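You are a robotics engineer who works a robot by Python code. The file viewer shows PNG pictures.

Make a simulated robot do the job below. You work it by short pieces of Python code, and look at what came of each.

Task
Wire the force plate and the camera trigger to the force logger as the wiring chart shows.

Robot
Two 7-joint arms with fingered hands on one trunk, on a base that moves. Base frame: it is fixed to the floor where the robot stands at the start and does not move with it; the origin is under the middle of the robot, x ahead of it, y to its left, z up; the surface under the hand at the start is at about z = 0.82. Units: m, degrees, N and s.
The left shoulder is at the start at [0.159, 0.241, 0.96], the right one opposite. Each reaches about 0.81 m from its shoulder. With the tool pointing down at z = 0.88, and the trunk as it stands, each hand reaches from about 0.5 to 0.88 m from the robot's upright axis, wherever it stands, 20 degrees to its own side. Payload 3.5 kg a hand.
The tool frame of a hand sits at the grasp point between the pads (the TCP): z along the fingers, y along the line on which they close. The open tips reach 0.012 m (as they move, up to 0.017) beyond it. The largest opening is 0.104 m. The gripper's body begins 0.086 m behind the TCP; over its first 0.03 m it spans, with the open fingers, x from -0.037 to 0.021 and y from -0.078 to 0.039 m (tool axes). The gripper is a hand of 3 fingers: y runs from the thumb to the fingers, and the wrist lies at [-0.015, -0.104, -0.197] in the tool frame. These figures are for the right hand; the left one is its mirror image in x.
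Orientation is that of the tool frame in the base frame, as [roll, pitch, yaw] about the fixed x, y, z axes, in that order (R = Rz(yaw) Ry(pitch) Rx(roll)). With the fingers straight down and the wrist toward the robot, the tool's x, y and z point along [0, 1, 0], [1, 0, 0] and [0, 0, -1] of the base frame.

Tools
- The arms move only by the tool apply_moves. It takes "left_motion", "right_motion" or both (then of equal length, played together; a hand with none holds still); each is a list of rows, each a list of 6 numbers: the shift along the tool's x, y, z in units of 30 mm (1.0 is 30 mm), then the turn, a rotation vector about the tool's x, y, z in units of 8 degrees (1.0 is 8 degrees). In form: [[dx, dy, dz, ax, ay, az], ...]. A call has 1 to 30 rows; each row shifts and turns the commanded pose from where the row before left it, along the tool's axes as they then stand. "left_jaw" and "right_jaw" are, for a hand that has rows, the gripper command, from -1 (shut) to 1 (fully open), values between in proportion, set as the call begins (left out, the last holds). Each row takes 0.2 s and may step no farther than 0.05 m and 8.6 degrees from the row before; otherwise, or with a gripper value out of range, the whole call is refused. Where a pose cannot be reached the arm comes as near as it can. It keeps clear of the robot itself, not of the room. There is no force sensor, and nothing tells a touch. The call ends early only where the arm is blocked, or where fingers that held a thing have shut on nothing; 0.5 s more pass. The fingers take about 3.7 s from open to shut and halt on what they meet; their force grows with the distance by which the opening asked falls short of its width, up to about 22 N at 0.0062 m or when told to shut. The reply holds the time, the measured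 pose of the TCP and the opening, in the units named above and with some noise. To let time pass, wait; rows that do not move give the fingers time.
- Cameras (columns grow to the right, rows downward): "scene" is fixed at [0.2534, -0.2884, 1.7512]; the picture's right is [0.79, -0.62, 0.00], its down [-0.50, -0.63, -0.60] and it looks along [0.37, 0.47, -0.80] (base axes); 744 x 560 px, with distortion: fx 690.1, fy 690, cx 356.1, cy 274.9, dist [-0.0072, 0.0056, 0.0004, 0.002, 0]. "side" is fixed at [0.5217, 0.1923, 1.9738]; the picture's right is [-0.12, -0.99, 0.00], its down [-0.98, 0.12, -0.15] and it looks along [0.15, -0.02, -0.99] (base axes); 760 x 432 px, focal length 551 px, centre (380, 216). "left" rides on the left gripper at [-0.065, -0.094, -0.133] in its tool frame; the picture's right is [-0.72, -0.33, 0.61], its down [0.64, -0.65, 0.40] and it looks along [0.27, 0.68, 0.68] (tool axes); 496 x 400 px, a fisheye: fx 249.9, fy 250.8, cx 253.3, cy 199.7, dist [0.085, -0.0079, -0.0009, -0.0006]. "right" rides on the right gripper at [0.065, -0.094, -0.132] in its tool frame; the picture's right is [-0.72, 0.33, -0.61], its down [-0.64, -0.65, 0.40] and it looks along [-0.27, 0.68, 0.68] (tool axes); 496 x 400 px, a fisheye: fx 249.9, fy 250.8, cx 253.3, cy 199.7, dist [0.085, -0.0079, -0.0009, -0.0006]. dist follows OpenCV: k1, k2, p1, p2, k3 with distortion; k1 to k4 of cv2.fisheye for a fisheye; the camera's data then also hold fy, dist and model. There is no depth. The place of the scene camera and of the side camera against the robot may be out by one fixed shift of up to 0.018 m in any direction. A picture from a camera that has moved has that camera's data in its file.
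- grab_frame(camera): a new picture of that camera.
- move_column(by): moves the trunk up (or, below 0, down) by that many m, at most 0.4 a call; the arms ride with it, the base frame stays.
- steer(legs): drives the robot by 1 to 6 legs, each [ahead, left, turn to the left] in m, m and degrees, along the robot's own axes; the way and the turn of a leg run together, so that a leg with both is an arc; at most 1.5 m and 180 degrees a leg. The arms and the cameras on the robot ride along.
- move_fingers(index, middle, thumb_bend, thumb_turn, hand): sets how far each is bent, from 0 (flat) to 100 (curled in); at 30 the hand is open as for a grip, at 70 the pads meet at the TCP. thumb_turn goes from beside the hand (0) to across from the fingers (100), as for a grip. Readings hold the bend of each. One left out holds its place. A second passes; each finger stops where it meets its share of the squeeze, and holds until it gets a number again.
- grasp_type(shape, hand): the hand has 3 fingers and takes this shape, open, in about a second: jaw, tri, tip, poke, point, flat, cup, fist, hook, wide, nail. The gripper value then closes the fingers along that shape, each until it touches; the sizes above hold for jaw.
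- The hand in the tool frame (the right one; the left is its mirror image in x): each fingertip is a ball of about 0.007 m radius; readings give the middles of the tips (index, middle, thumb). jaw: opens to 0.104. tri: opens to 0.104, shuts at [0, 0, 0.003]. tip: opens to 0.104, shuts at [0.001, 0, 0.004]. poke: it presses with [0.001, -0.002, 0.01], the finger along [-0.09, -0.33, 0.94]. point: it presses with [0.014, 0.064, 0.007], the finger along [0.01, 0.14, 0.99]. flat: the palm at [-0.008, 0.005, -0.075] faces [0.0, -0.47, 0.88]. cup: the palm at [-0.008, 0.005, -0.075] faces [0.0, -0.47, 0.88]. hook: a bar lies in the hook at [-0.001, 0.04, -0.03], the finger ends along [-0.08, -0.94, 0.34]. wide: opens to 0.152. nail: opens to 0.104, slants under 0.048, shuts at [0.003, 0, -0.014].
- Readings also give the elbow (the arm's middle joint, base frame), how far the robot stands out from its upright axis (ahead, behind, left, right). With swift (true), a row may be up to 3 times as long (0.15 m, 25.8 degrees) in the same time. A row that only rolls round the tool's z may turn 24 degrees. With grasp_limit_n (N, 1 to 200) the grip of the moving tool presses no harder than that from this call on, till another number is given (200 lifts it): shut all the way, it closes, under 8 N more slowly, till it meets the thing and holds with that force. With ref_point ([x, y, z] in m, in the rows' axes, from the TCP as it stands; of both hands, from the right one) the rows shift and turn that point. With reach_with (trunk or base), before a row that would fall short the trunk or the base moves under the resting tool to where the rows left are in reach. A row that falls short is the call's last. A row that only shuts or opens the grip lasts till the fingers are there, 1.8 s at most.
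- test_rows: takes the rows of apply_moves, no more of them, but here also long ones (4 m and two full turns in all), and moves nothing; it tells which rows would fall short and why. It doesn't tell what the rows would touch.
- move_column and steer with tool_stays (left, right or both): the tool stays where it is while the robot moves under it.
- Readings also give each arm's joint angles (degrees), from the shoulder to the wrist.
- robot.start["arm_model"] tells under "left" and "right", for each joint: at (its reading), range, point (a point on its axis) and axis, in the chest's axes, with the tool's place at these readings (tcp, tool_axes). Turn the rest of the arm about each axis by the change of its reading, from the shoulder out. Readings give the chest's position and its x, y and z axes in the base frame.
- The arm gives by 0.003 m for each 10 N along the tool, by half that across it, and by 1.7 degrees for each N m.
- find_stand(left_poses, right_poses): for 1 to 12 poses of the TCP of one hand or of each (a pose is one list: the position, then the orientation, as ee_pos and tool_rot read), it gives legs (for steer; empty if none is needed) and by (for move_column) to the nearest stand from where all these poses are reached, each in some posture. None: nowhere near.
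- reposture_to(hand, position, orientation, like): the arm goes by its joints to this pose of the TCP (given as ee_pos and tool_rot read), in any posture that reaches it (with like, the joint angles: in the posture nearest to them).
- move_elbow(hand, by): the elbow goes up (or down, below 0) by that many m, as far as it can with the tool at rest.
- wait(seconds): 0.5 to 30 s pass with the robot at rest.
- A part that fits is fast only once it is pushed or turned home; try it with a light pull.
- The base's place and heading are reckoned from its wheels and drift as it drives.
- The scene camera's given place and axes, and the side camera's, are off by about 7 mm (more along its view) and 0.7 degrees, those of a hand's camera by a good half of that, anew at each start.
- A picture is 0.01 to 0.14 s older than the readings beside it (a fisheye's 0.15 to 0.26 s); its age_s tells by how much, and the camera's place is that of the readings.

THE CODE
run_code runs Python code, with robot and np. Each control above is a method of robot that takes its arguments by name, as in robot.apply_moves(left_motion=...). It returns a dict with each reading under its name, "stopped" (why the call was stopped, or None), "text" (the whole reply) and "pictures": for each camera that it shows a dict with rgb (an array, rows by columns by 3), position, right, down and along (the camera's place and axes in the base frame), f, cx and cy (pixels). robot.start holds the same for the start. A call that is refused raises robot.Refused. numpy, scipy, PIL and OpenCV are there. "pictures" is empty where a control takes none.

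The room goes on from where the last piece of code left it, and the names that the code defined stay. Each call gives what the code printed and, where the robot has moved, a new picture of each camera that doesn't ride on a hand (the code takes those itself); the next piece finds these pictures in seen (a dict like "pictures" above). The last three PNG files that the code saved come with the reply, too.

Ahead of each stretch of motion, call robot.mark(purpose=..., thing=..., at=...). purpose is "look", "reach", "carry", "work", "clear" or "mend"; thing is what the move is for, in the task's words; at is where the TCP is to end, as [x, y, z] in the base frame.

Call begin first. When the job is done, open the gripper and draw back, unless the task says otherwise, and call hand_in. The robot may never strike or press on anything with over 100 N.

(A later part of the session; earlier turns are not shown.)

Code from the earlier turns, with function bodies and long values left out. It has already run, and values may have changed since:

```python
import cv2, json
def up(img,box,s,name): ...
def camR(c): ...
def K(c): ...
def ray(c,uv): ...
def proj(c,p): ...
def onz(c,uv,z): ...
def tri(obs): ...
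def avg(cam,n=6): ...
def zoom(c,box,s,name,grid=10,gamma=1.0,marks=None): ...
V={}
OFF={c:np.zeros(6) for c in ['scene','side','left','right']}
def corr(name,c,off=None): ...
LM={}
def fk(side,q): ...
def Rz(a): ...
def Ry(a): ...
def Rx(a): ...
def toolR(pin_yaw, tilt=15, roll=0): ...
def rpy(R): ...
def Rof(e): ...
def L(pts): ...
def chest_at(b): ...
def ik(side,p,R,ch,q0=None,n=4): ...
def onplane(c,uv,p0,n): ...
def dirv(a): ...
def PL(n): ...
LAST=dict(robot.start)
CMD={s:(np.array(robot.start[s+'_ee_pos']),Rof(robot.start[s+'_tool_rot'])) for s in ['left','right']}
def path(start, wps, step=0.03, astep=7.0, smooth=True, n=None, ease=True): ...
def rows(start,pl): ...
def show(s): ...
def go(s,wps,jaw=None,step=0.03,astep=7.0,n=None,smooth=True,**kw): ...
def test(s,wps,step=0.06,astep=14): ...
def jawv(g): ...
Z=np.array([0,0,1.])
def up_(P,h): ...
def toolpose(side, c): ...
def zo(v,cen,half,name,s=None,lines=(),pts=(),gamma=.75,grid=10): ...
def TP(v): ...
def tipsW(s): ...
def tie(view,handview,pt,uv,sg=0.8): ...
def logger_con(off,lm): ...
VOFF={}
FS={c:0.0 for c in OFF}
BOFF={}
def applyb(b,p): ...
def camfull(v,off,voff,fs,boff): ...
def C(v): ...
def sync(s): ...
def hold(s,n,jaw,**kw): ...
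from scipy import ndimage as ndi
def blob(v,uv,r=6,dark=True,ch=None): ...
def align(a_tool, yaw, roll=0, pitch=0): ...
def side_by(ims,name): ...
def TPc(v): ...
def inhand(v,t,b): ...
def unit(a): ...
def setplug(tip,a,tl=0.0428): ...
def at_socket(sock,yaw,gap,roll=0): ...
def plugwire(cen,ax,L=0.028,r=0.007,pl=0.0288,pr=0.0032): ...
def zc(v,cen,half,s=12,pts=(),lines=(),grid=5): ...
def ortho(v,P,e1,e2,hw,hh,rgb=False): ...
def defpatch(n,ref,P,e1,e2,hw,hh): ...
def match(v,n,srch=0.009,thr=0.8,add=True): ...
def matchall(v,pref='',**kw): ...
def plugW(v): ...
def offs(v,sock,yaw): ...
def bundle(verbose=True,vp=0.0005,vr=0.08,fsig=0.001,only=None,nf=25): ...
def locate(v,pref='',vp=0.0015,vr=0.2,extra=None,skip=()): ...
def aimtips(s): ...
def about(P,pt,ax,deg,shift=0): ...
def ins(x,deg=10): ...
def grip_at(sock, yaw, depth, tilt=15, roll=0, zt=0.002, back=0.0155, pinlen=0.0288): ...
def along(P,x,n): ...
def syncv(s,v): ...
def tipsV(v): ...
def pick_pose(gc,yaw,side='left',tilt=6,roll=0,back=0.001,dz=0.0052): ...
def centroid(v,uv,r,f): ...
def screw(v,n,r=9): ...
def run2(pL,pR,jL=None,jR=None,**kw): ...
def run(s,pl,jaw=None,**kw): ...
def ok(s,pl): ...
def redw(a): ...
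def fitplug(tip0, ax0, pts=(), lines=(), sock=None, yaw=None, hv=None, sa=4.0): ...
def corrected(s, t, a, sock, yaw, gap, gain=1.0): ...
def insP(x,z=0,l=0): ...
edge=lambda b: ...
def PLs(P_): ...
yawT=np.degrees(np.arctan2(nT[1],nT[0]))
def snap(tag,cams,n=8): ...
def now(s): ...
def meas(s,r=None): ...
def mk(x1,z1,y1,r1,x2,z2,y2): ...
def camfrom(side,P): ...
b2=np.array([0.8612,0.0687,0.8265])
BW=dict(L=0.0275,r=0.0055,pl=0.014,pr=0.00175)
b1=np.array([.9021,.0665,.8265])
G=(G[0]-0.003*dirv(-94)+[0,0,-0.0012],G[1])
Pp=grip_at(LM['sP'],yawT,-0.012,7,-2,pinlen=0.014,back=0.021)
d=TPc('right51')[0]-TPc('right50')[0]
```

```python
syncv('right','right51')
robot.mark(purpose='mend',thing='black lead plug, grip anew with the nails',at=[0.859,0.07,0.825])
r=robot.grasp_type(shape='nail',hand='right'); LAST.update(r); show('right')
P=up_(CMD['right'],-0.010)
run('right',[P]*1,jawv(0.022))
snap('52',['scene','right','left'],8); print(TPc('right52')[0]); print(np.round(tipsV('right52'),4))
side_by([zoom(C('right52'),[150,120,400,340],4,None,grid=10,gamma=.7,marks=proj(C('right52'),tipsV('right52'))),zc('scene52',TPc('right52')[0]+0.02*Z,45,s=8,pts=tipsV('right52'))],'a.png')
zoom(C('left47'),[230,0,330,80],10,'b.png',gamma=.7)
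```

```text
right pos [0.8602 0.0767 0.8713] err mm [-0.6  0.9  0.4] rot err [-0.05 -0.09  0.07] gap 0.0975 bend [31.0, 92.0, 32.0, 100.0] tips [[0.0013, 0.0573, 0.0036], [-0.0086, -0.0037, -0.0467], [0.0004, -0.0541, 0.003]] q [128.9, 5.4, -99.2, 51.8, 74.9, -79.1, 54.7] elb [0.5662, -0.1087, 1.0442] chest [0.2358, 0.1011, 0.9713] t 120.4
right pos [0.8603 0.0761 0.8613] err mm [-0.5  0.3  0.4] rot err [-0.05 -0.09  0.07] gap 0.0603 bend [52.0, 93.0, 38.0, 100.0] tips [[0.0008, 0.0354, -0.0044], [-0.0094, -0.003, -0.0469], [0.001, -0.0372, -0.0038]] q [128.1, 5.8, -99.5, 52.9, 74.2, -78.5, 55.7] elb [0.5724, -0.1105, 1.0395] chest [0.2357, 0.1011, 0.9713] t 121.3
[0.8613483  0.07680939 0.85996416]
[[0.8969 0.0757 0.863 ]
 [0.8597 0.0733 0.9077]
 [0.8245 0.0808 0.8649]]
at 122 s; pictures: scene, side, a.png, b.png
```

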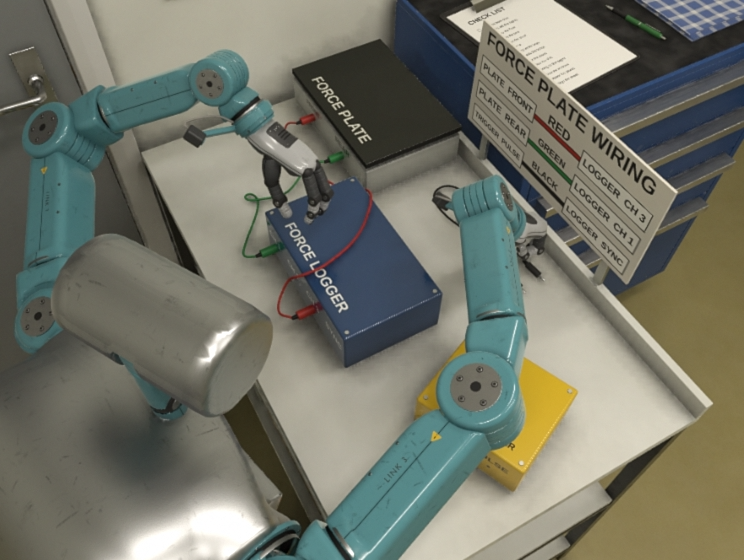

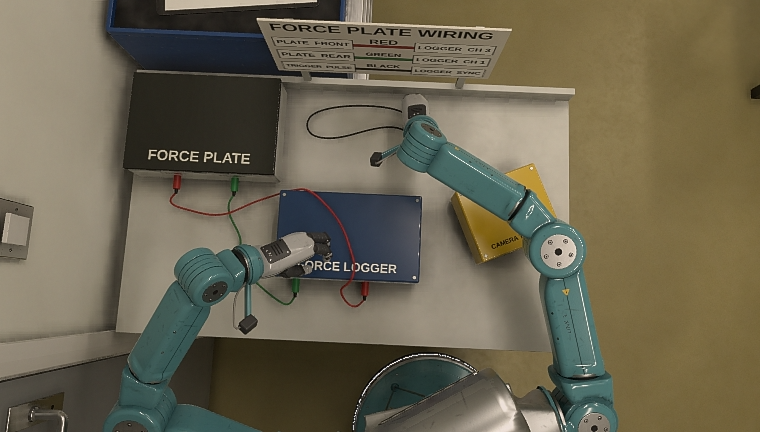

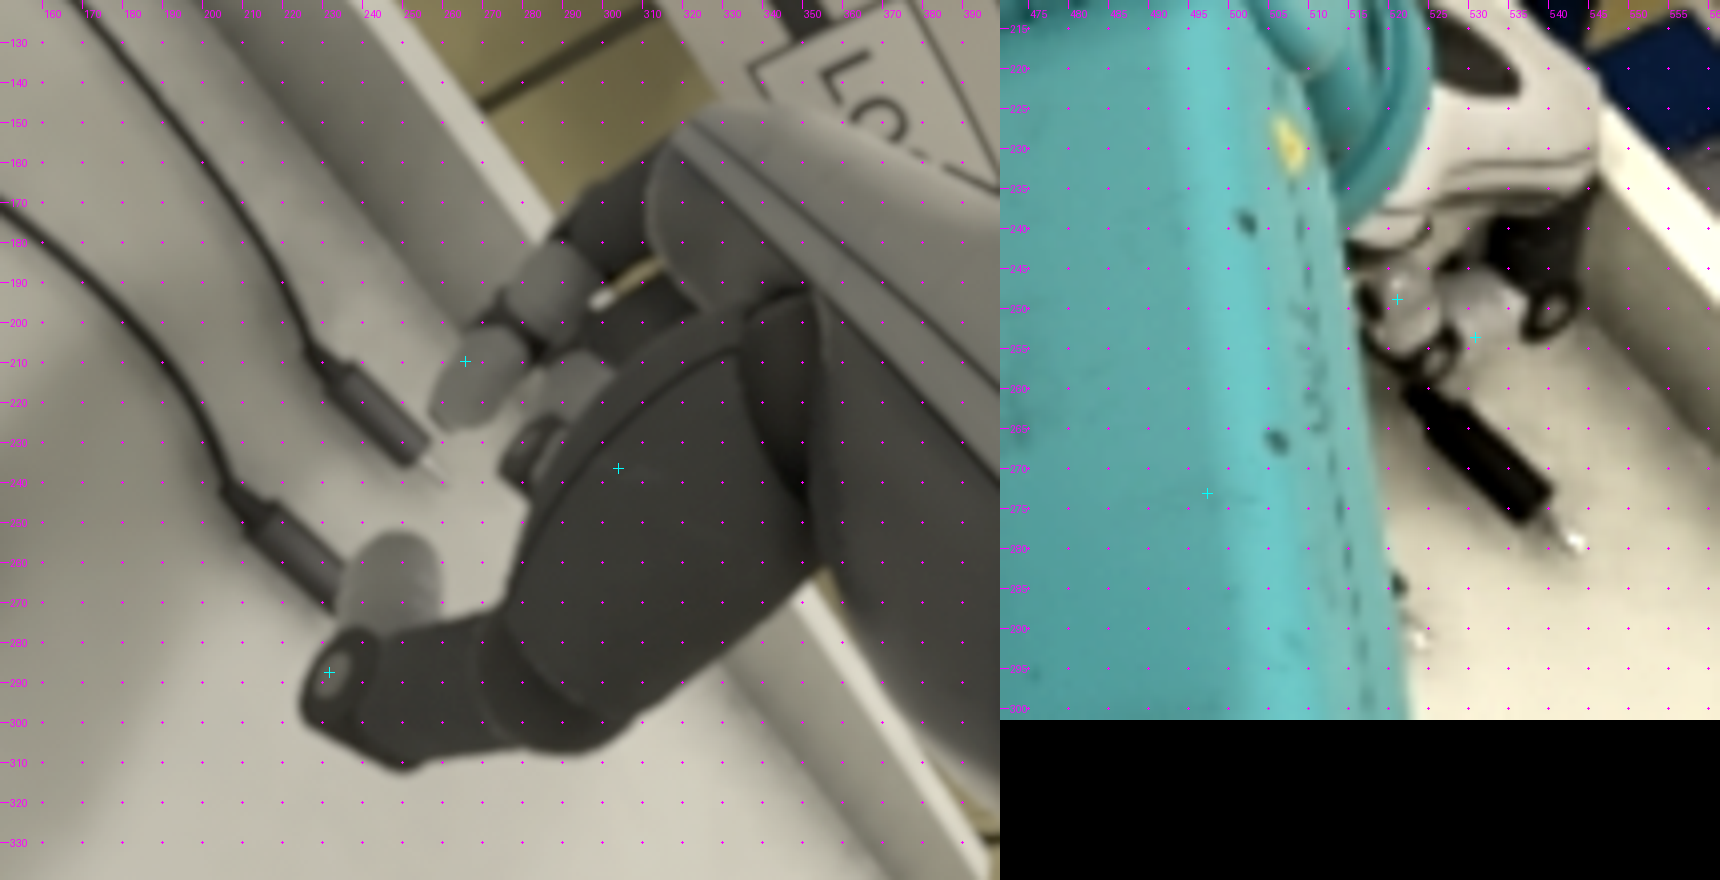

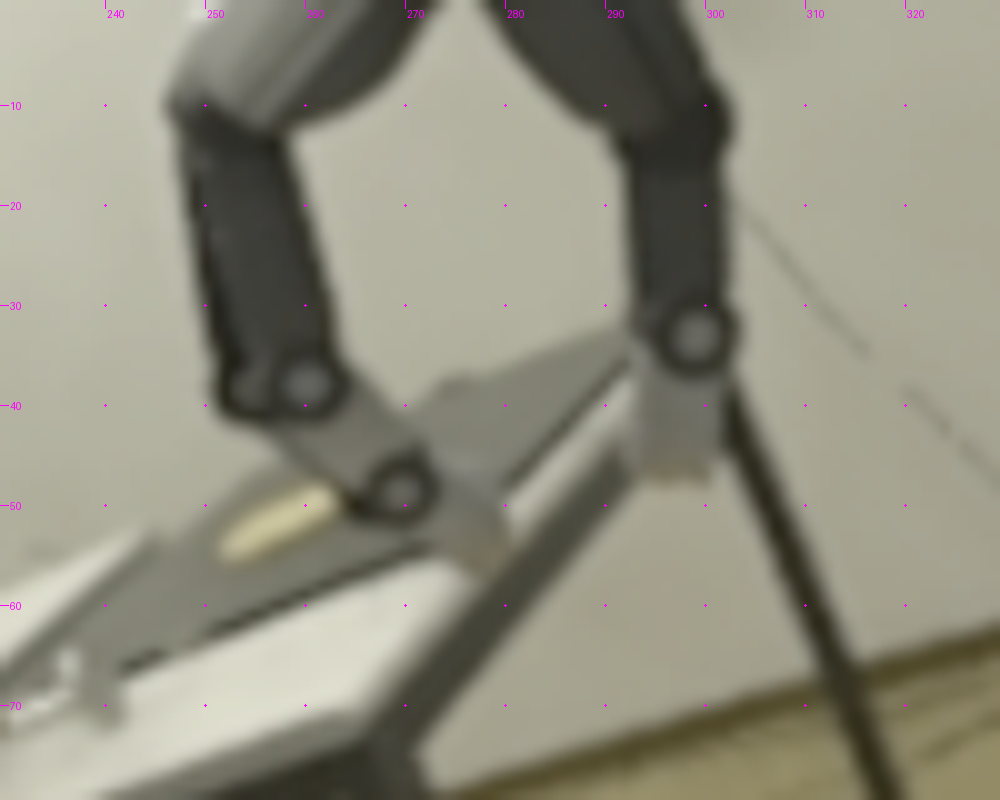

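```python
r=robot.grab_frame(camera='right'); LAST.update({k:v for k,v in r.items() if k!='pictures'}); print(r['text'])
snap('53',['scene','right'],8)
print(np.round(tipsV('right53'),4))
b2=np.array([0.8597,0.0690,0.8262]); 
side_by([zo('right51',b2,28,None,s=14,lines=plugwire(b2,dirv(-96),**BW),grid=5),zo('right53',[245,240],45,None,s=9,lines=plugwire(b2,dirv(-96),**BW)+plugwire(b1,dirv(-94),**BW),pts=tipsV('right53'))],'a.png')
```

```text
taken
[[0.8969 0.0757 0.863 ]
 [0.8597 0.0733 0.9077]
 [0.8245 0.0808 0.8649]]
at 122 s; pictures: a.png
```

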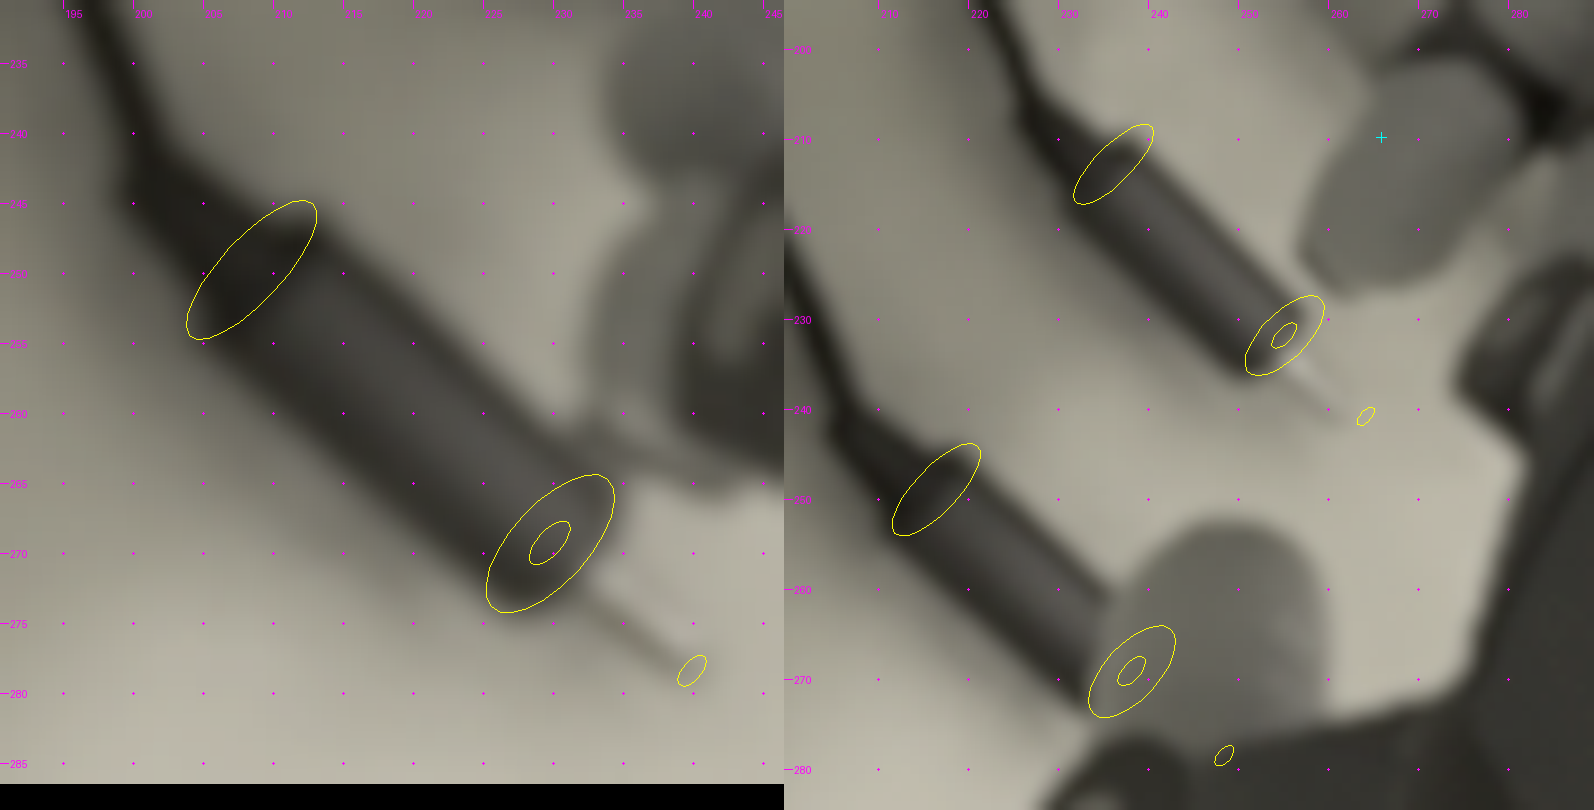

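```python
b2=np.array([0.8592,0.0690,0.8262]); yb=-96
Rn=toolR(yb,6,0); pin_t=np.array([0.002,0,-0.0125])
def nailpose(c,yaw,R,back,h): return (np.r_[(c-back*dirv(yaw))[:2],0.821+h]-R@pin_t,R)
Gn=nailpose(b2,yb,Rn,0.005,0.011)
pl=path(CMD['right'],[Gn],step=0.015,n=4)+[Gn]
if ok('right',pl):
    run('right',pl)
    snap('54',['scene','right'],8); print(TPc('right54')[0]-CMD['right'][0]); print(np.round(tipsV('right54'),4))
    side_by([zo('right54',b2,45,None,s=10,lines=plugwire(b2,dirv(yb),**BW),pts=tipsV('right54'),gamma=.6),zc('scene54',b2+[0.005,0,0.01],30,s=12,pts=tipsV('right54'))],'a.png')
```

```text
right 5 every row is in reach
right pos [0.8584 0.0709 0.8214] err mm [-1.   0.2  1.6] rot err [-0.21 -0.08  0.02] gap 0.0226 bend [72.0, 93.0, 50.0, 100.0] tips [[0.0014, 0.0185, -0.014], [-0.0088, -0.0044, -0.0466], [0.0011, -0.0187, -0.0147]] q [124.7, 9.1, -101.3, 61.0, 68.9, -76.1, 65.0] elb [0.5784, -0.1282, 1.0196] chest [0.2358, 0.101, 0.9713] t 123.5
[ 0.00032291  0.00050022 -0.00049266]
[[0.8784 0.0722 0.8331]
 [0.8549 0.068  0.8666]
 [0.8414 0.0758 0.8338]]
at 124 s; pictures: scene, side, a.png
```

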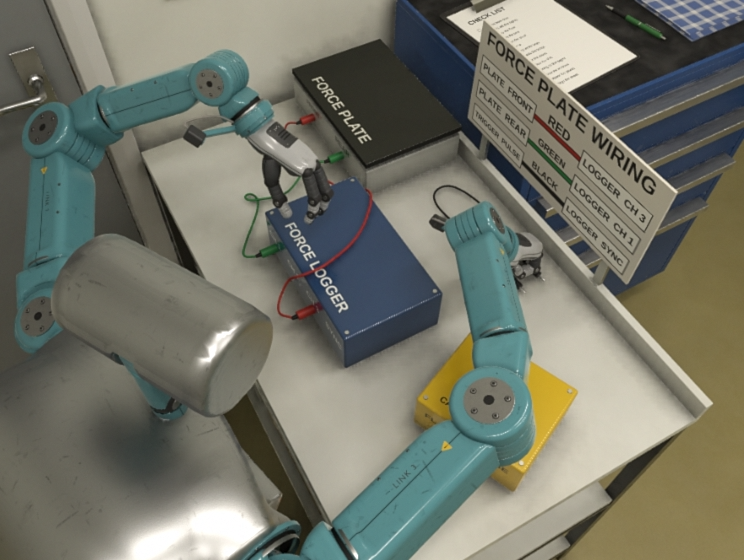

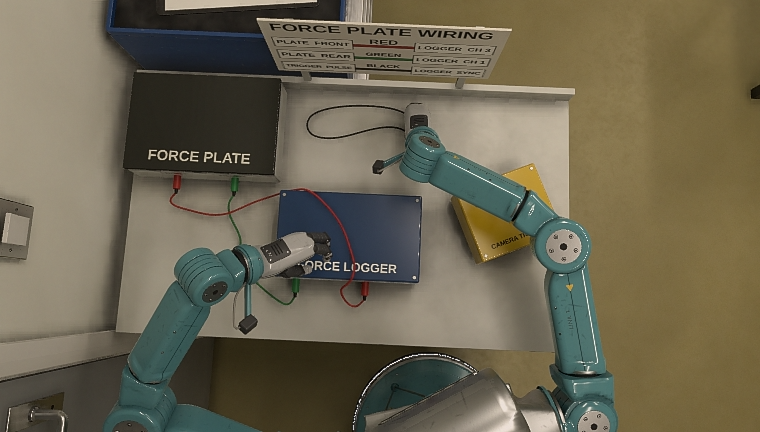

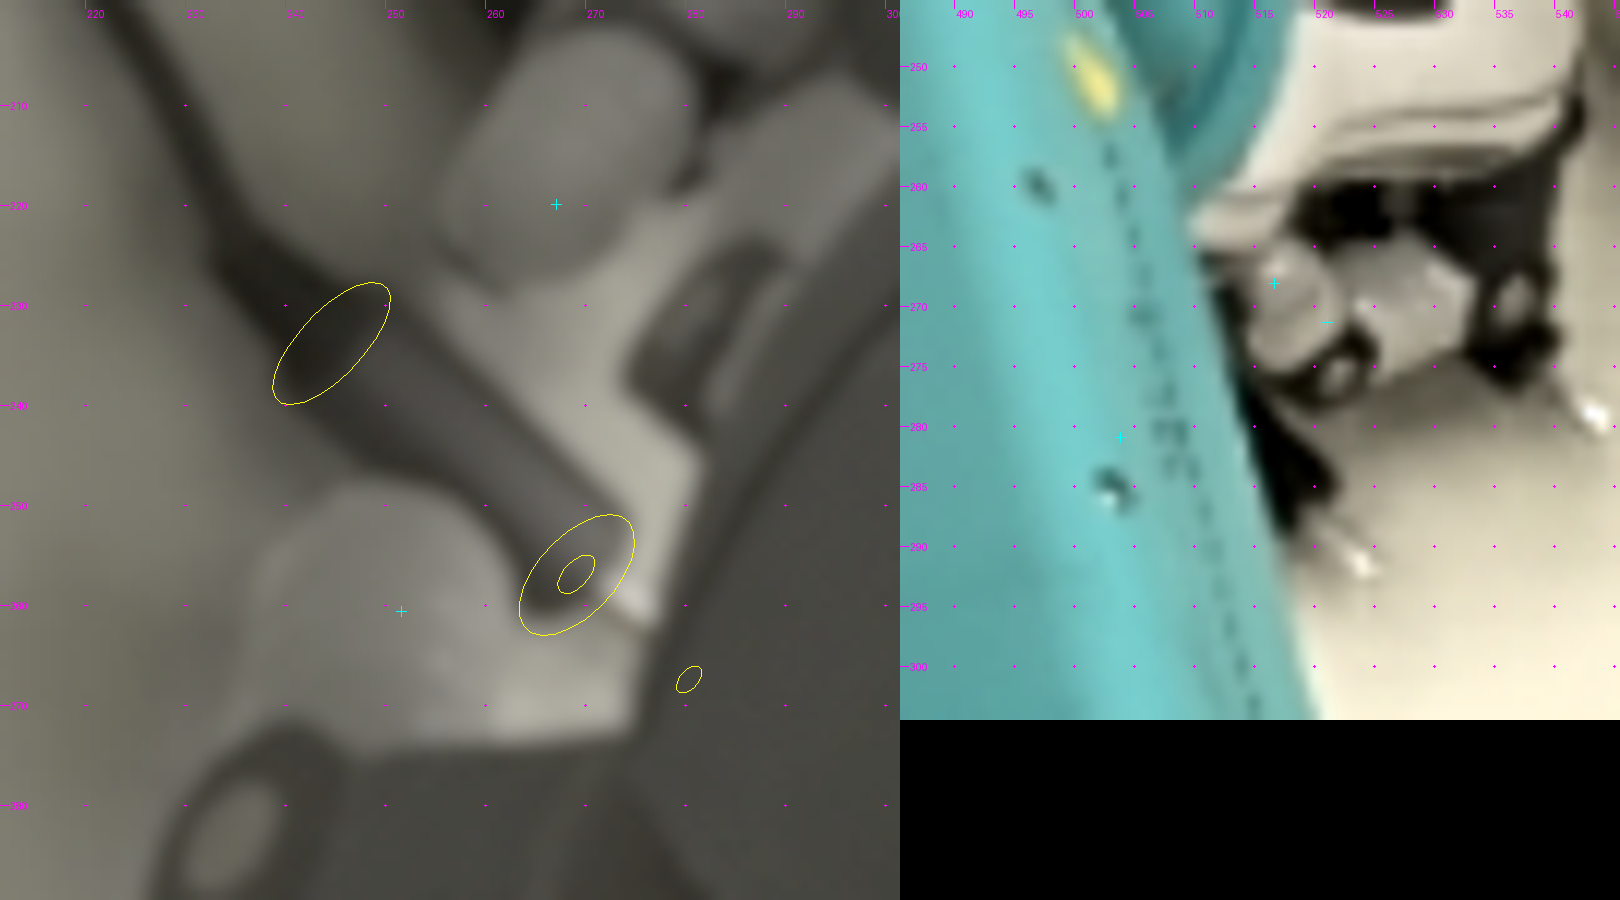

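```python
Gn=(Gn[0]+[-0.0003,0,-0.005],Gn[1])
run('right',[up_(Gn,0.002),Gn,Gn])
snap('55',['right'],8); print(TPc('right55')[0]-CMD['right'][0]); print(np.round(tipsV('right55'),4))
side_by([zo(v,[256,245],45,None,s=9,lines=plugwire(b2,dirv(yb),**BW),pts=tipsV(v),gamma=.6) for v in('right54','right55')],'a.png')
```

```text
right pos [0.858  0.0712 0.8151] err mm [-1.1  0.5  0.3] rot err [-0.21 -0.08  0.02] gap 0.0229 bend [72.0, 93.0, 50.0, 100.0] tips [[0.0022, 0.0176, -0.0143], [-0.0088, -0.0044, -0.0466], [0.0011, -0.0187, -0.0147]] q [124.3, 9.2, -101.4, 61.2, 68.5, -75.8, 65.3] elb [0.5775, -0.1271, 1.0206] chest [0.2358, 0.1011, 0.9713] t 124.2
[-0.00207211 -0.00075331 -0.00081418]
[[0.8749 0.0718 0.828 ]
 [0.8522 0.0667 0.8612]
 [0.8387 0.0745 0.8284]]
at 124 s; pictures: scene, side, a.png
```

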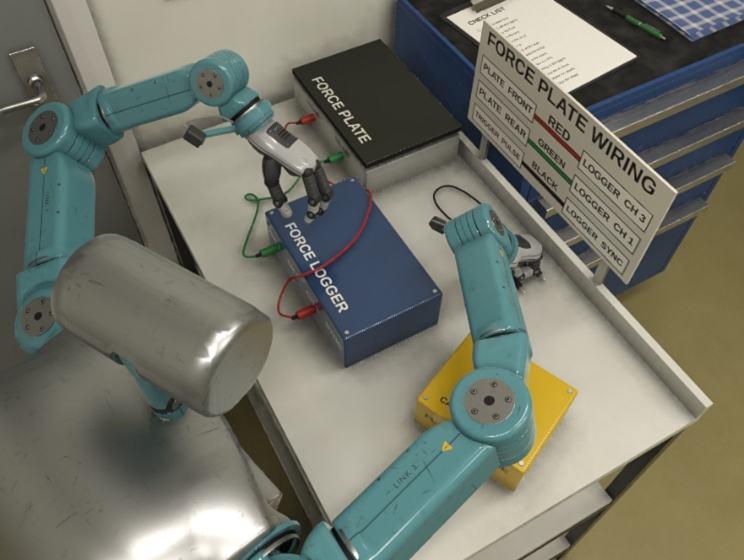

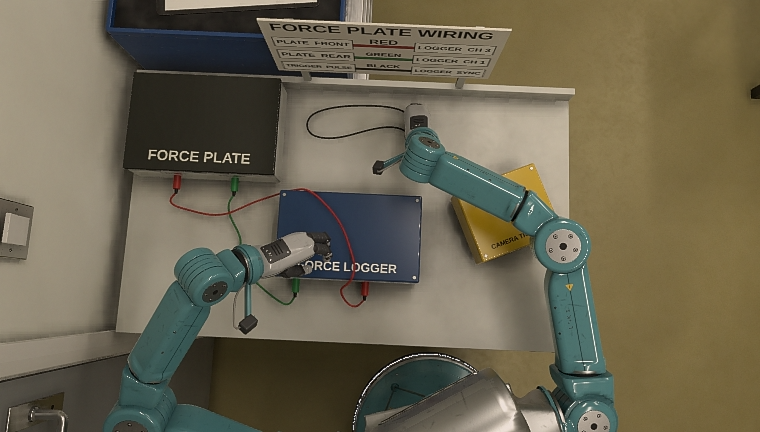

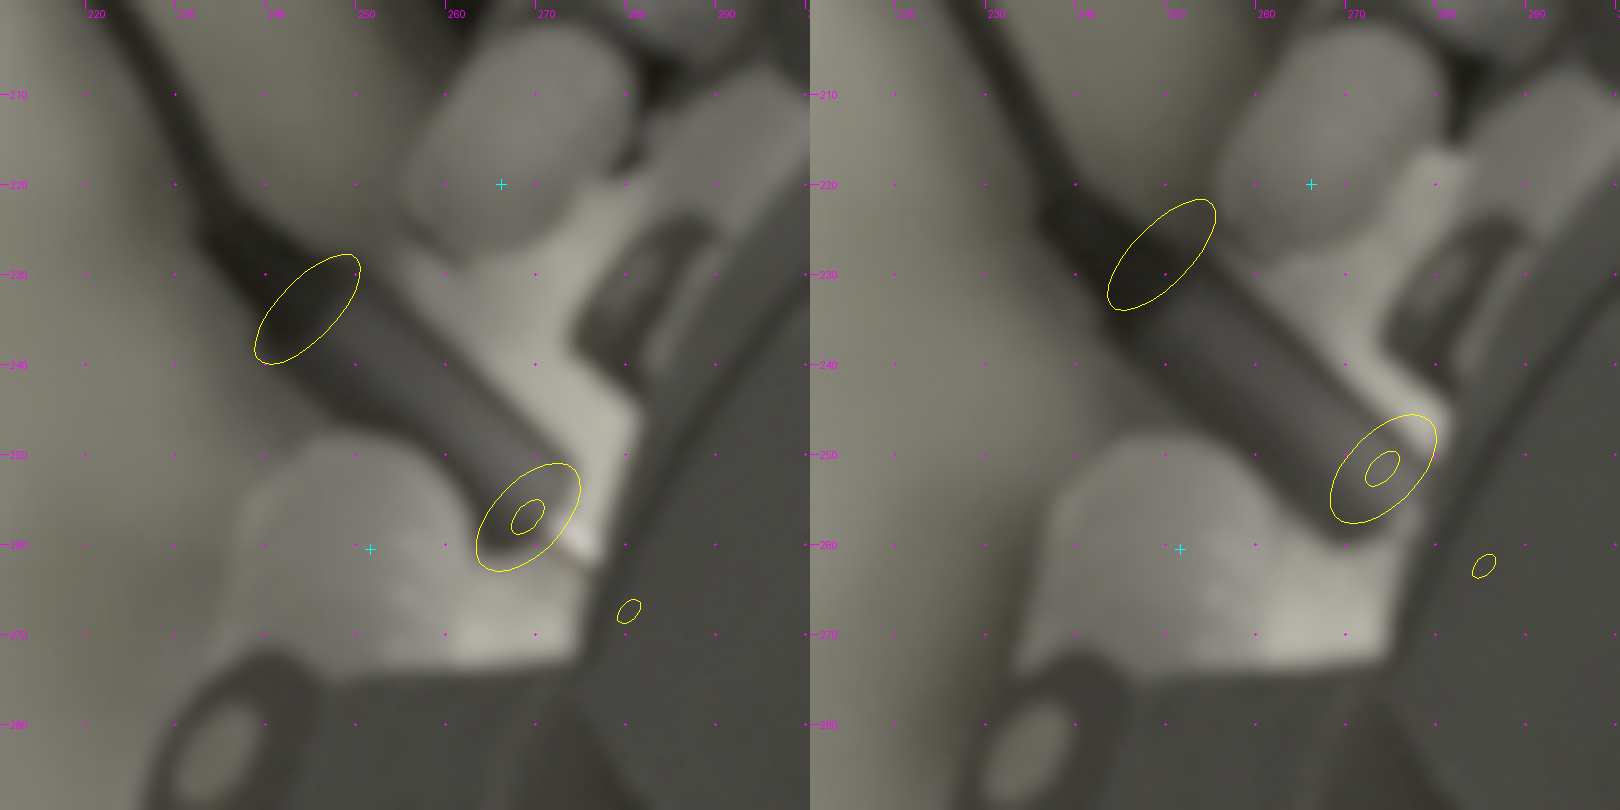

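```python
Gn=(Gn[0]+[0,0,-0.003],Gn[1])
run('right',[Gn,Gn])
snap('56',['right'],8); print(TPc('right56')[0]-CMD['right'][0]); print(np.round(tipsV('right56'),4))
def shift(v0,v1,box):
    x0,y0,x1,y1=box; a=V[v0][1]['rgb'].astype(np.float32).mean(2); b=V[v1][1]['rgb'].astype(np.float32).mean(2)
    f=lambda g: ndi.gaussian_gradient_magnitude(np.log(g+10),1.0).astype(np.float32)
    A=f(a)[y0:y1,x0:x1]; k=8; B=f(b)[y0-k:y1+k,x0-k:x1+k]; M=cv2.matchTemplate(B,A,cv2.TM_CCOEFF_NORMED); j,i=np.unravel_index(M[1:-1,1:-1].argmax(),(2*k-1,2*k-1)); i+=1;j+=1
    di=0.5*(M[j,i-1]-M[j,i+1])/(M[j,i-1]-2*M[j,i]+M[j,i+1]); dj=0.5*(M[j-1,i]-M[j+1,i])/(M[j-1,i]-2*M[j,i]+M[j+1,i])
    return round(float(i+di-k),2),round(float(j+dj-k),2),round(float(M[j,i]),2)
for a,b in(('right54','right55'),('right55','right56')):
    print('tail',shift(a,b,(222,205,250,238)),'thumb',shift(a,b,(220,265,270,312)),'index',shift(a,b,(258,180,300,222)),'loop',shift(a,b,(20,15,90,80)))
side_by([zo(v,[256,245],45,None,s=9,lines=plugwire(b2,dirv(yb),**BW),pts=tipsV(v),gamma=.6) for v in('right55','right56')],'a.png')
```

```text
right pos [0.8588 0.0718 0.8142] err mm [-0.3  1.1  2.4] rot err [-0.11 -0.09  0.02] gap 0.0231 bend [72.0, 93.0, 50.0, 100.0] tips [[0.0022, 0.0176, -0.0143], [-0.0088, -0.0044, -0.0466], [0.0011, -0.0187, -0.0147]] q [124.0, 9.3, -101.5, 61.3, 68.2, -75.6, 65.6] elb [0.578, -0.1291, 1.0179] chest [0.2356, 0.101, 0.9713] t 124.9
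[0.00055426 0.00059117 0.00083233]
[[0.8775 0.0732 0.8266]
 [0.8548 0.068  0.8599]
 [0.8413 0.0759 0.8271]]
tail (3.97, -1.16, 0.95) thumb (-0.12, 0.02, 0.96) index (2.74, -3.81, 0.6) loop (1.08, -5.14, 1.0)
tail (2.97, -0.18, 0.96) thumb (-0.01, 0.02, 0.99) index (2.07, -2.31, 0.71) loop (-0.21, -3.66, 0.99)
at 125 s; pictures: scene, side, a.png
```

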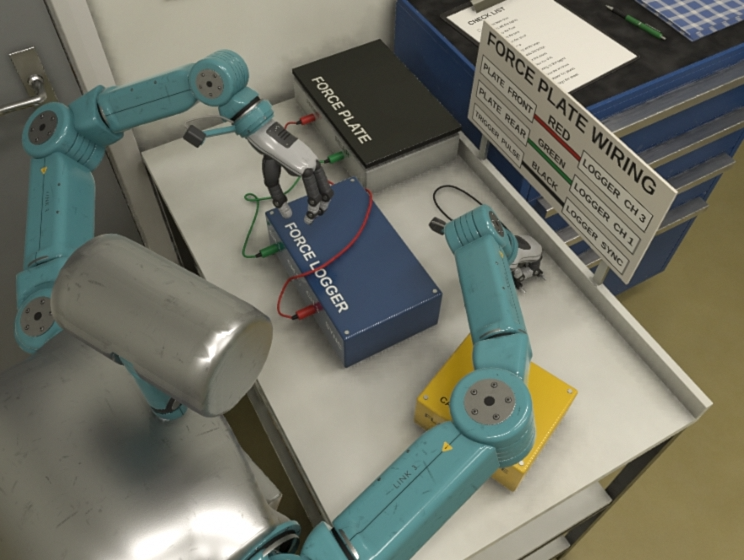

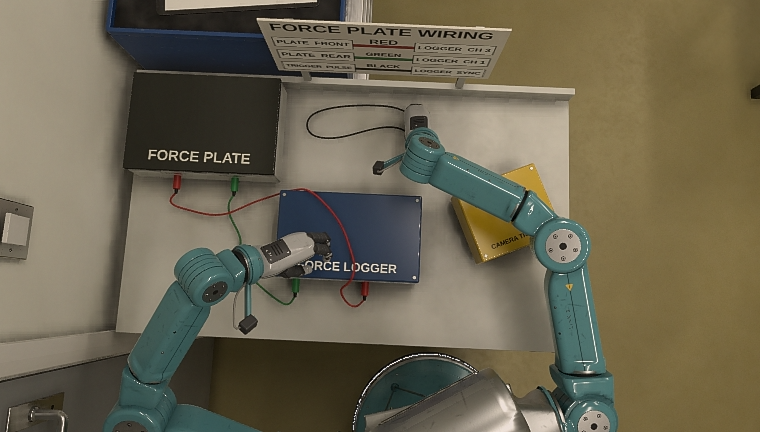

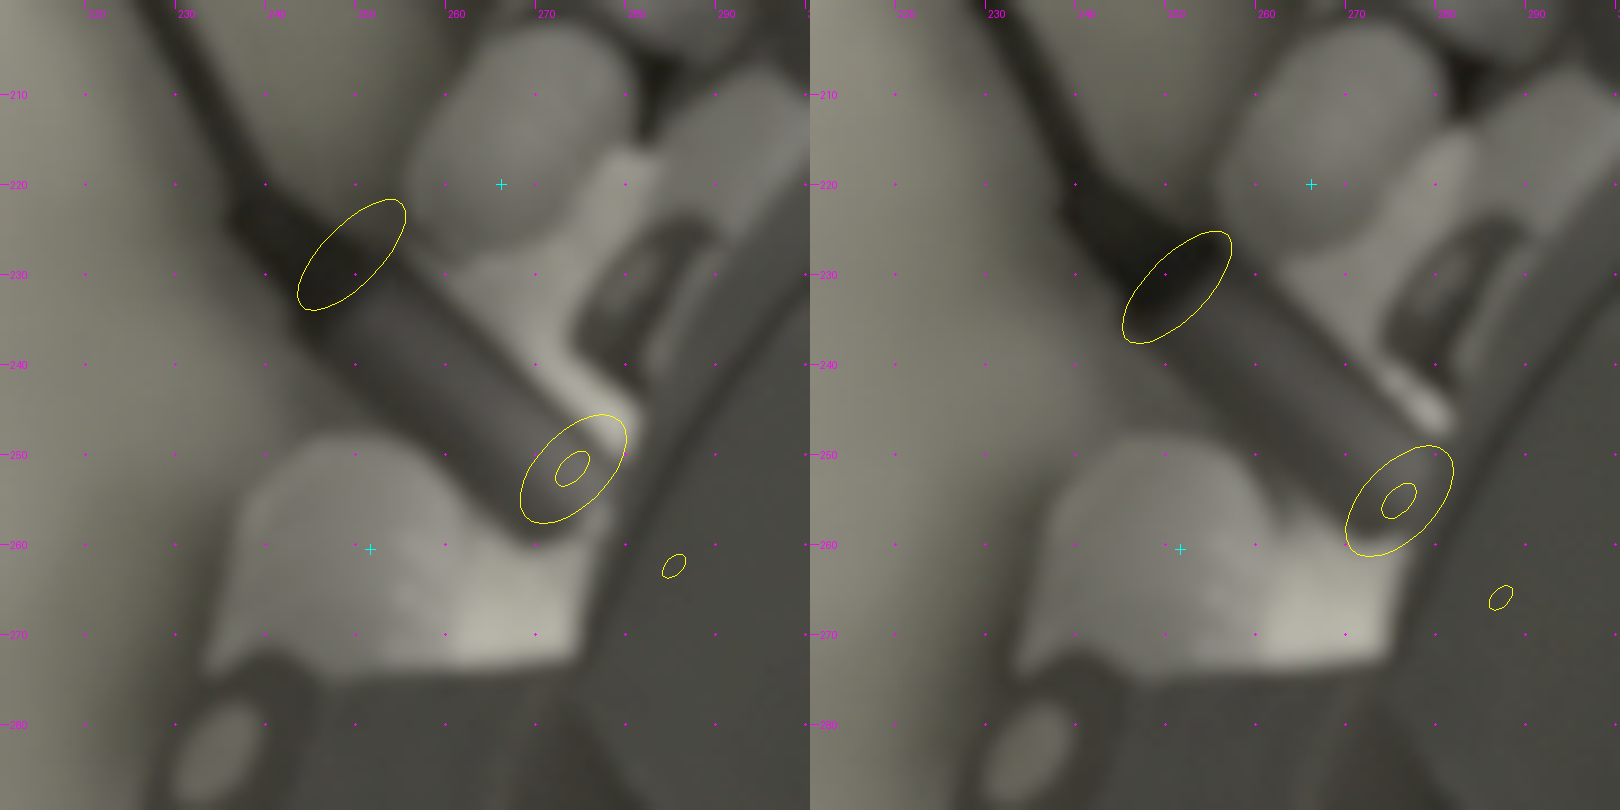

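```python
snap('56',['side','scene'],8)
from scipy.interpolate import splprep,splev
def ridge(v,uv,n=60,w=3):
    uv=np.array(uv,float); g=ndi.gaussian_filter(np.log(V[v][1]['rgb'].astype(float).mean(2)+10),0.8)
    for it in range(3):
        tck,_=splprep(uv.T,s=len(uv)*(0.02 if it else 0.3),k=3); t=np.linspace(0,1,n); p=np.array(splev(t,tck)).T; d=np.array(splev(t,tck,der=1)).T; d/=np.linalg.norm(d,axis=1)[:,None]; nn=d[:,::-1]*[1,-1]
        s=np.linspace(-w,w,61); q=p[:,None]+s[None,:,None]*nn[:,None]; val=ndi.map_coordinates(g,[q[...,1],q[...,0]],order=3); uv=p+s[val.argmin(1)][:,None]*nn
    return uv
cs=ridge('side46',[(402,112),(390,108),(370,105.5),(345,106),(325,109),(312,114),(307,123),(311,133),(325,138),(345,136),(365,131),(385,127),(395,127),(403,130)],n=120)
CW=np.array([onz(C('side46'),u,0.8228) for u in cs])
def cordfit(v,CW,lim=None):
    x=VOFF.get(v,np.zeros(6)).copy()
    g=np.log(V[v][1]['rgb'].astype(float).mean(2)+10)
    from scipy.optimize import minimize
    for sg in(3,1.2):
        G_=ndi.gaussian_filter(g,sg)-ndi.gaussian_filter(g,sg*2.5)
        def f(y):
            u=proj(camfull(v,OFF,{v:y*1e-3},FS,BOFF),CW); return ndi.map_coordinates(G_,[u[:,1],u[:,0]],order=3,prefilter=False).mean()*3000+0.5*np.sum((y[:3]/5)**2)+0.5*np.sum((y[3:]/2.5)**2)
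        s=minimize(f,x*1e3,method='BFGS'); x=s.x*1e-3
    VOFF.pop(v,None); p0=TPc(v)[0]; VOFF[v]=x; print(v,round(s.fun,1),'fit-base',np.round((TPc(v)[0]-p0)*1e3,1),np.round(np.degrees(x[3:]),2),'tcp',np.round(TPc(v)[0],4))
for v in('right48','right49'): cordfit(v,CW[15:])
for v in('right51','right53'): cordfit(v,CW[:100])
for v in('right54','right55','right56'): cordfit(v,CW[10:100])
side_by([zoom(C(v),[0,0,330,280],2.6,None,marks=proj(C(v),CW[::4])) for v in('right48','right56')],'a.png')
zoom(C('scene46'),[420,175,560,300],7,'b.png',marks=proj(C('scene46'),CW[::4])); print(np.round(tipsV('right56'),4))
```

```text
right48 -1077.2 fit-base [-0.1  1.5  1.6] [ 0.01  0.26 -0.16] tcp [0.8609 0.0748 0.8646]
right49 -1131.4 fit-base [-0.1  1.1  0.4] [-0.04  0.33 -0.11] tcp [0.8608 0.0737 0.8338]
right51 -1041.2 fit-base [-0.1  1.2 -1.5] [ 0.15  0.2  -0.03] tcp [0.8607 0.077  0.8694]
right53 -1051.9 fit-base [-0.6  0.5  1.6] [ 0.15  0.2  -0.03] tcp [0.8608 0.0773 0.8616]
right54 -1090.1 fit-base [-1.3  0.6  1.5] [ 0.02  0.01 -0.04] tcp [0.8584 0.0718 0.8208]
right55 -1010.3 fit-base [1.9 2.6 1.5] [0.08 0.08 0.06] tcp [0.8589 0.0726 0.8155]
right56 -968.9 fit-base [-0.1  2.5 -1.1] [0.16 0.12 0.3 ] tcp [0.8595 0.0737 0.8115]
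[[0.8773 0.0756 0.8257]
 [0.8544 0.0704 0.8588]
 [0.8411 0.0783 0.8259]]
at 125 s; pictures: a.png, b.png
```

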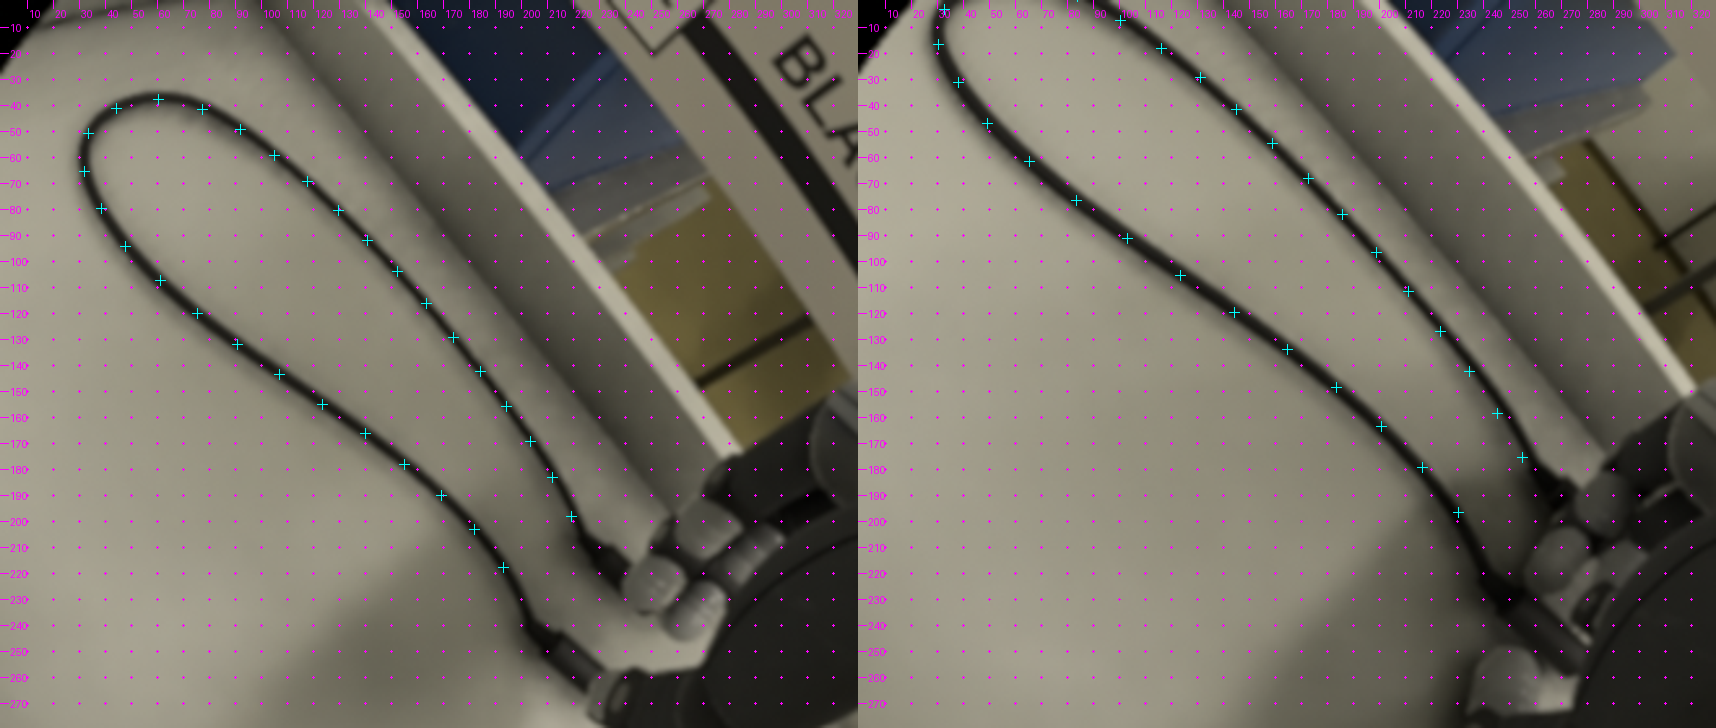

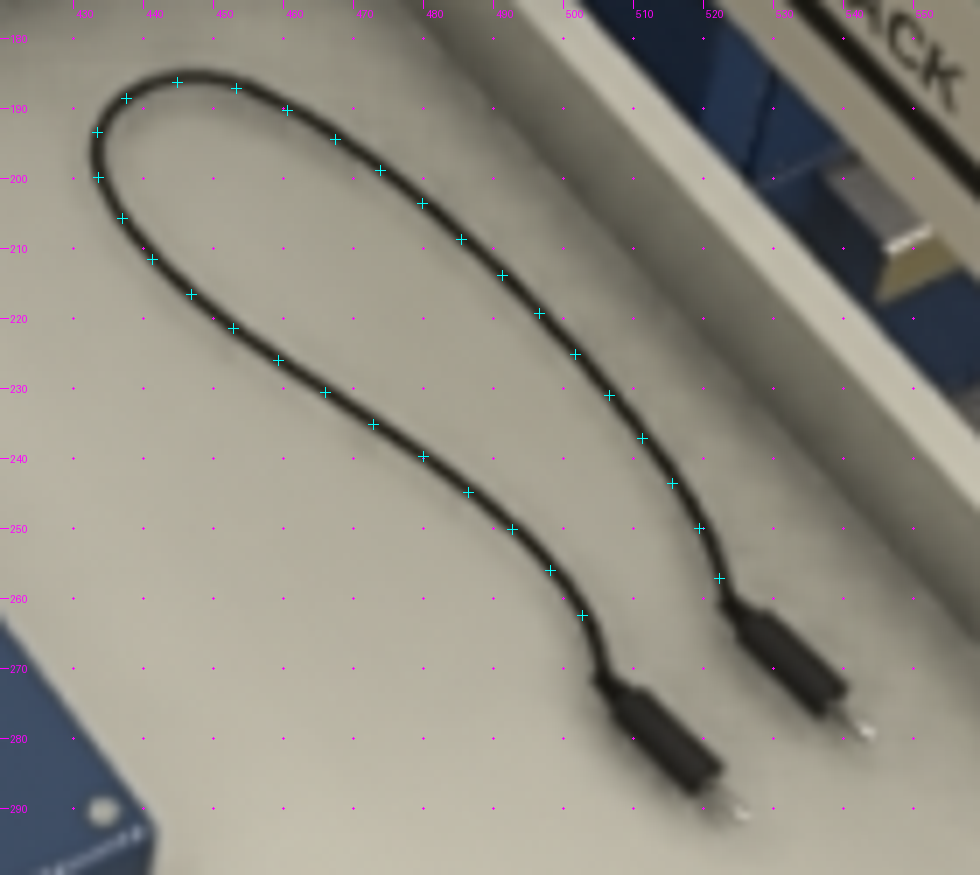

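```python
Gn=(Gn[0]+[0,0,-0.001],Gn[1])
run('right',[Gn,Gn],-1,grasp_limit_n=5)
snap('57',['right','scene'],8); cordfit('right57',CW[10:95]); print(np.round(tipsV('right57'),4))
print('loop',shift('right56','right57',(20,15,90,80)))
side_by([zo(v,[256,245],45,None,s=9,lines=plugwire(b2,dirv(yb),**BW),pts=tipsV(v),gamma=.6) for v in('right57',)]+[zc('scene57',b2+[0.005,0,0.01],30,s=12,pts=np.r_[tipsV('right57'),[b2+k*dirv(yb) for k in(0.01375,0.02775)]])],'a.png')
```

```text
right pos [0.8584 0.0702 0.8123] err mm [-0.7 -0.5  1.5] rot err [-0.12 -0.19 -0.07] gap 0.01 bend [74.0, 93.0, 50.0, 100.0] tips [[0.0037, 0.0106, -0.0138], [-0.0088, -0.0044, -0.0466], [0.0018, -0.0129, -0.014]] q [124.0, 9.3, -101.4, 61.2, 68.1, -75.6, 65.6] elb [0.578, -0.1291, 1.0179] chest [0.2354, 0.1011, 0.9714] t 125.8
right57 -945.8 fit-base [-0.1  2.1 -1.6] [0.12 0.07 0.3 ] tcp [0.8599 0.0734 0.8116]
[[0.8709 0.0773 0.825 ]
 [0.8547 0.0699 0.8588]
 [0.8473 0.078  0.8252]]
loop (-0.6, 0.5, 0.98)
at 126 s; pictures: scene, side, a.png
```

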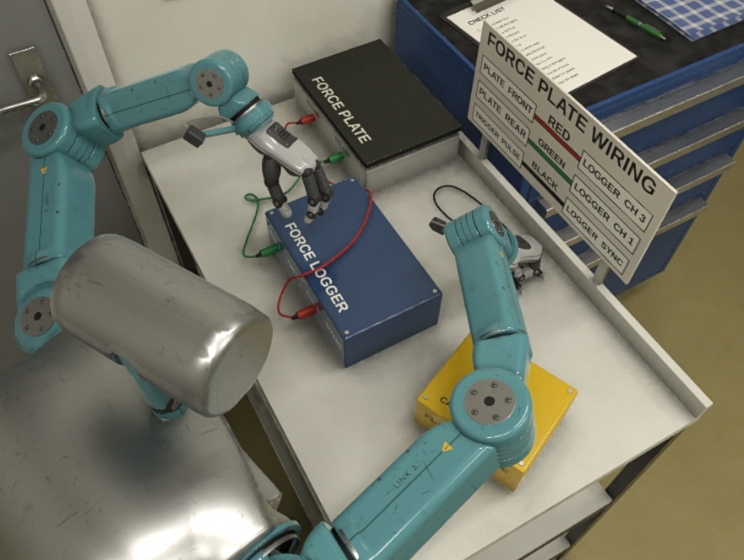

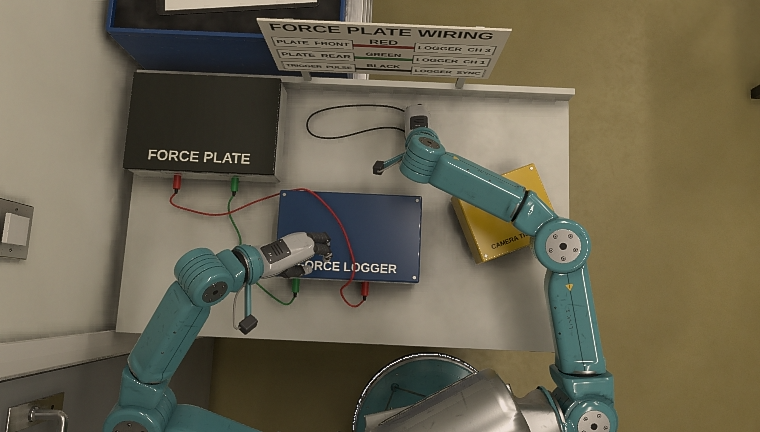

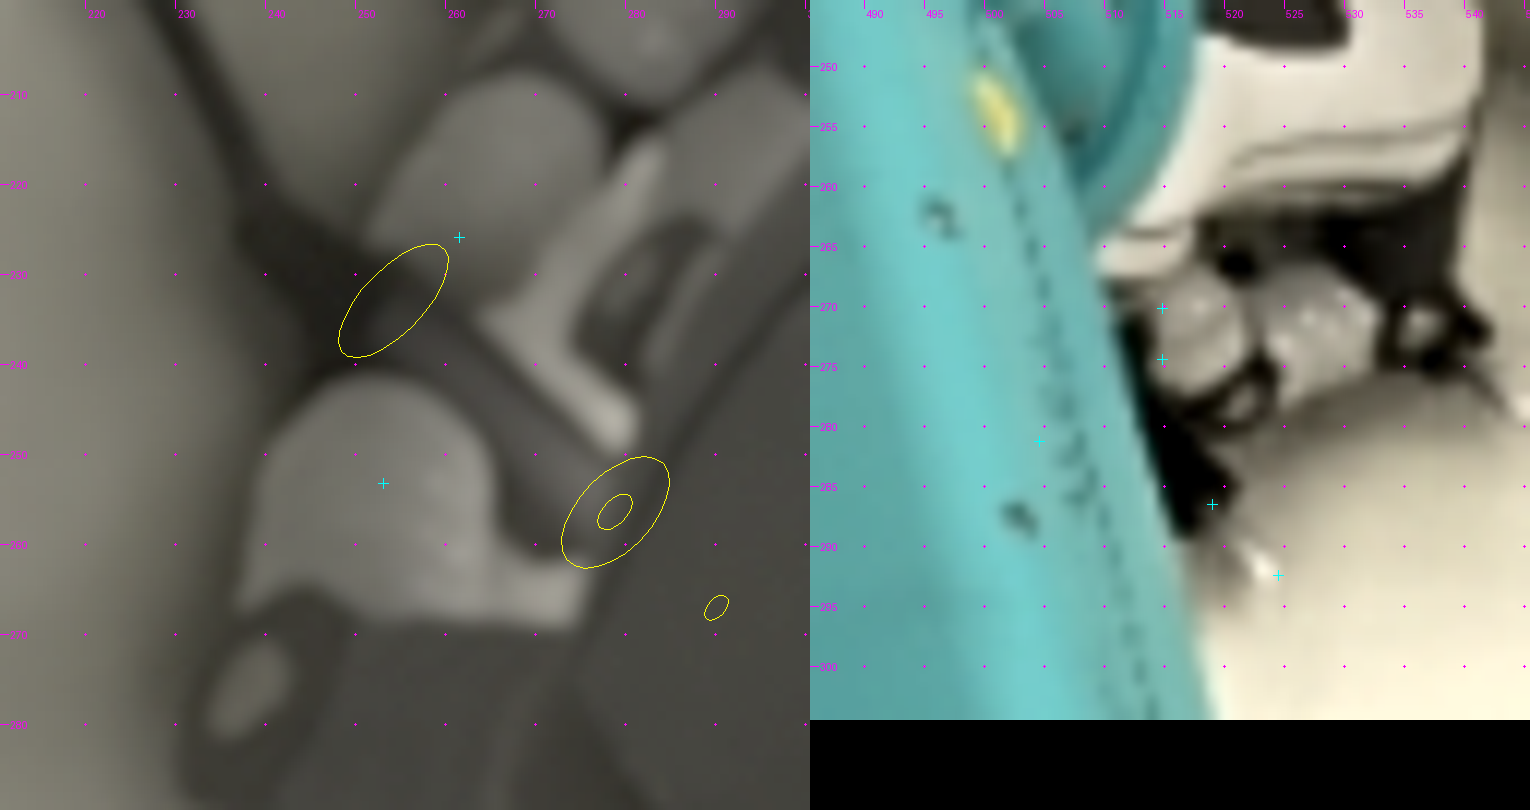

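```python
robot.mark(purpose='carry',thing='black lead plug to the trigger PULSE socket',at=[float(x) for x in Pp[0]+[0,0,-0.013]])
run('right',[up_(Gn,h) for h in(0.004,0.011,0.019,0.027,0.027,0.027)],-1,grasp_limit_n=12)
snap('58',['right','scene'],8); cordfit('right58',CW[10:70]); print(np.round(tipsV('right58'),4))
d=TPc('right58')[0]-TPc('right57')[0]; print(d)
side_by([zo(v,[256,245],45,None,s=9,lines=plugwire(b2+d,dirv(yb),**BW),pts=tipsV(v),gamma=.6) for v in('right58',)]+[zc('scene58',b2+d+[0.005,0,0.01],30,s=12,pts=np.r_[tipsV('right58'),[b2+d+k*dirv(yb) for k in(0.01375,0.02775)]])],'a.png')
```

```text
right pos [0.8583 0.0723 0.8382] err mm [-0.8  1.6  0.4] rot err [-0.2   0.02  0.11] gap 0.0073 bend [75.0, 100.0, 50.0, 100.0] tips [[0.0053, 0.0088, -0.014], [-0.0075, -0.0027, -0.058], [0.0025, -0.0109, -0.0161]] q [126.7, 8.5, -101.5, 59.4, 71.1, -76.7, 63.3] elb [0.5758, -0.1243, 1.0309] chest [0.2358, 0.101, 0.9715] t 127.2
right58 -1040.3 fit-base [-2.3  1.3 -0. ] [-0.12 -0.02  0.53] tcp [0.8577 0.0725 0.8376]
[[0.8672 0.0782 0.851 ]
 [0.8547 0.0713 0.8961]
 [0.8473 0.0778 0.8534]]
[-0.00217326 -0.0008873   0.026041  ]
at 127 s; pictures: scene, side, a.png
```

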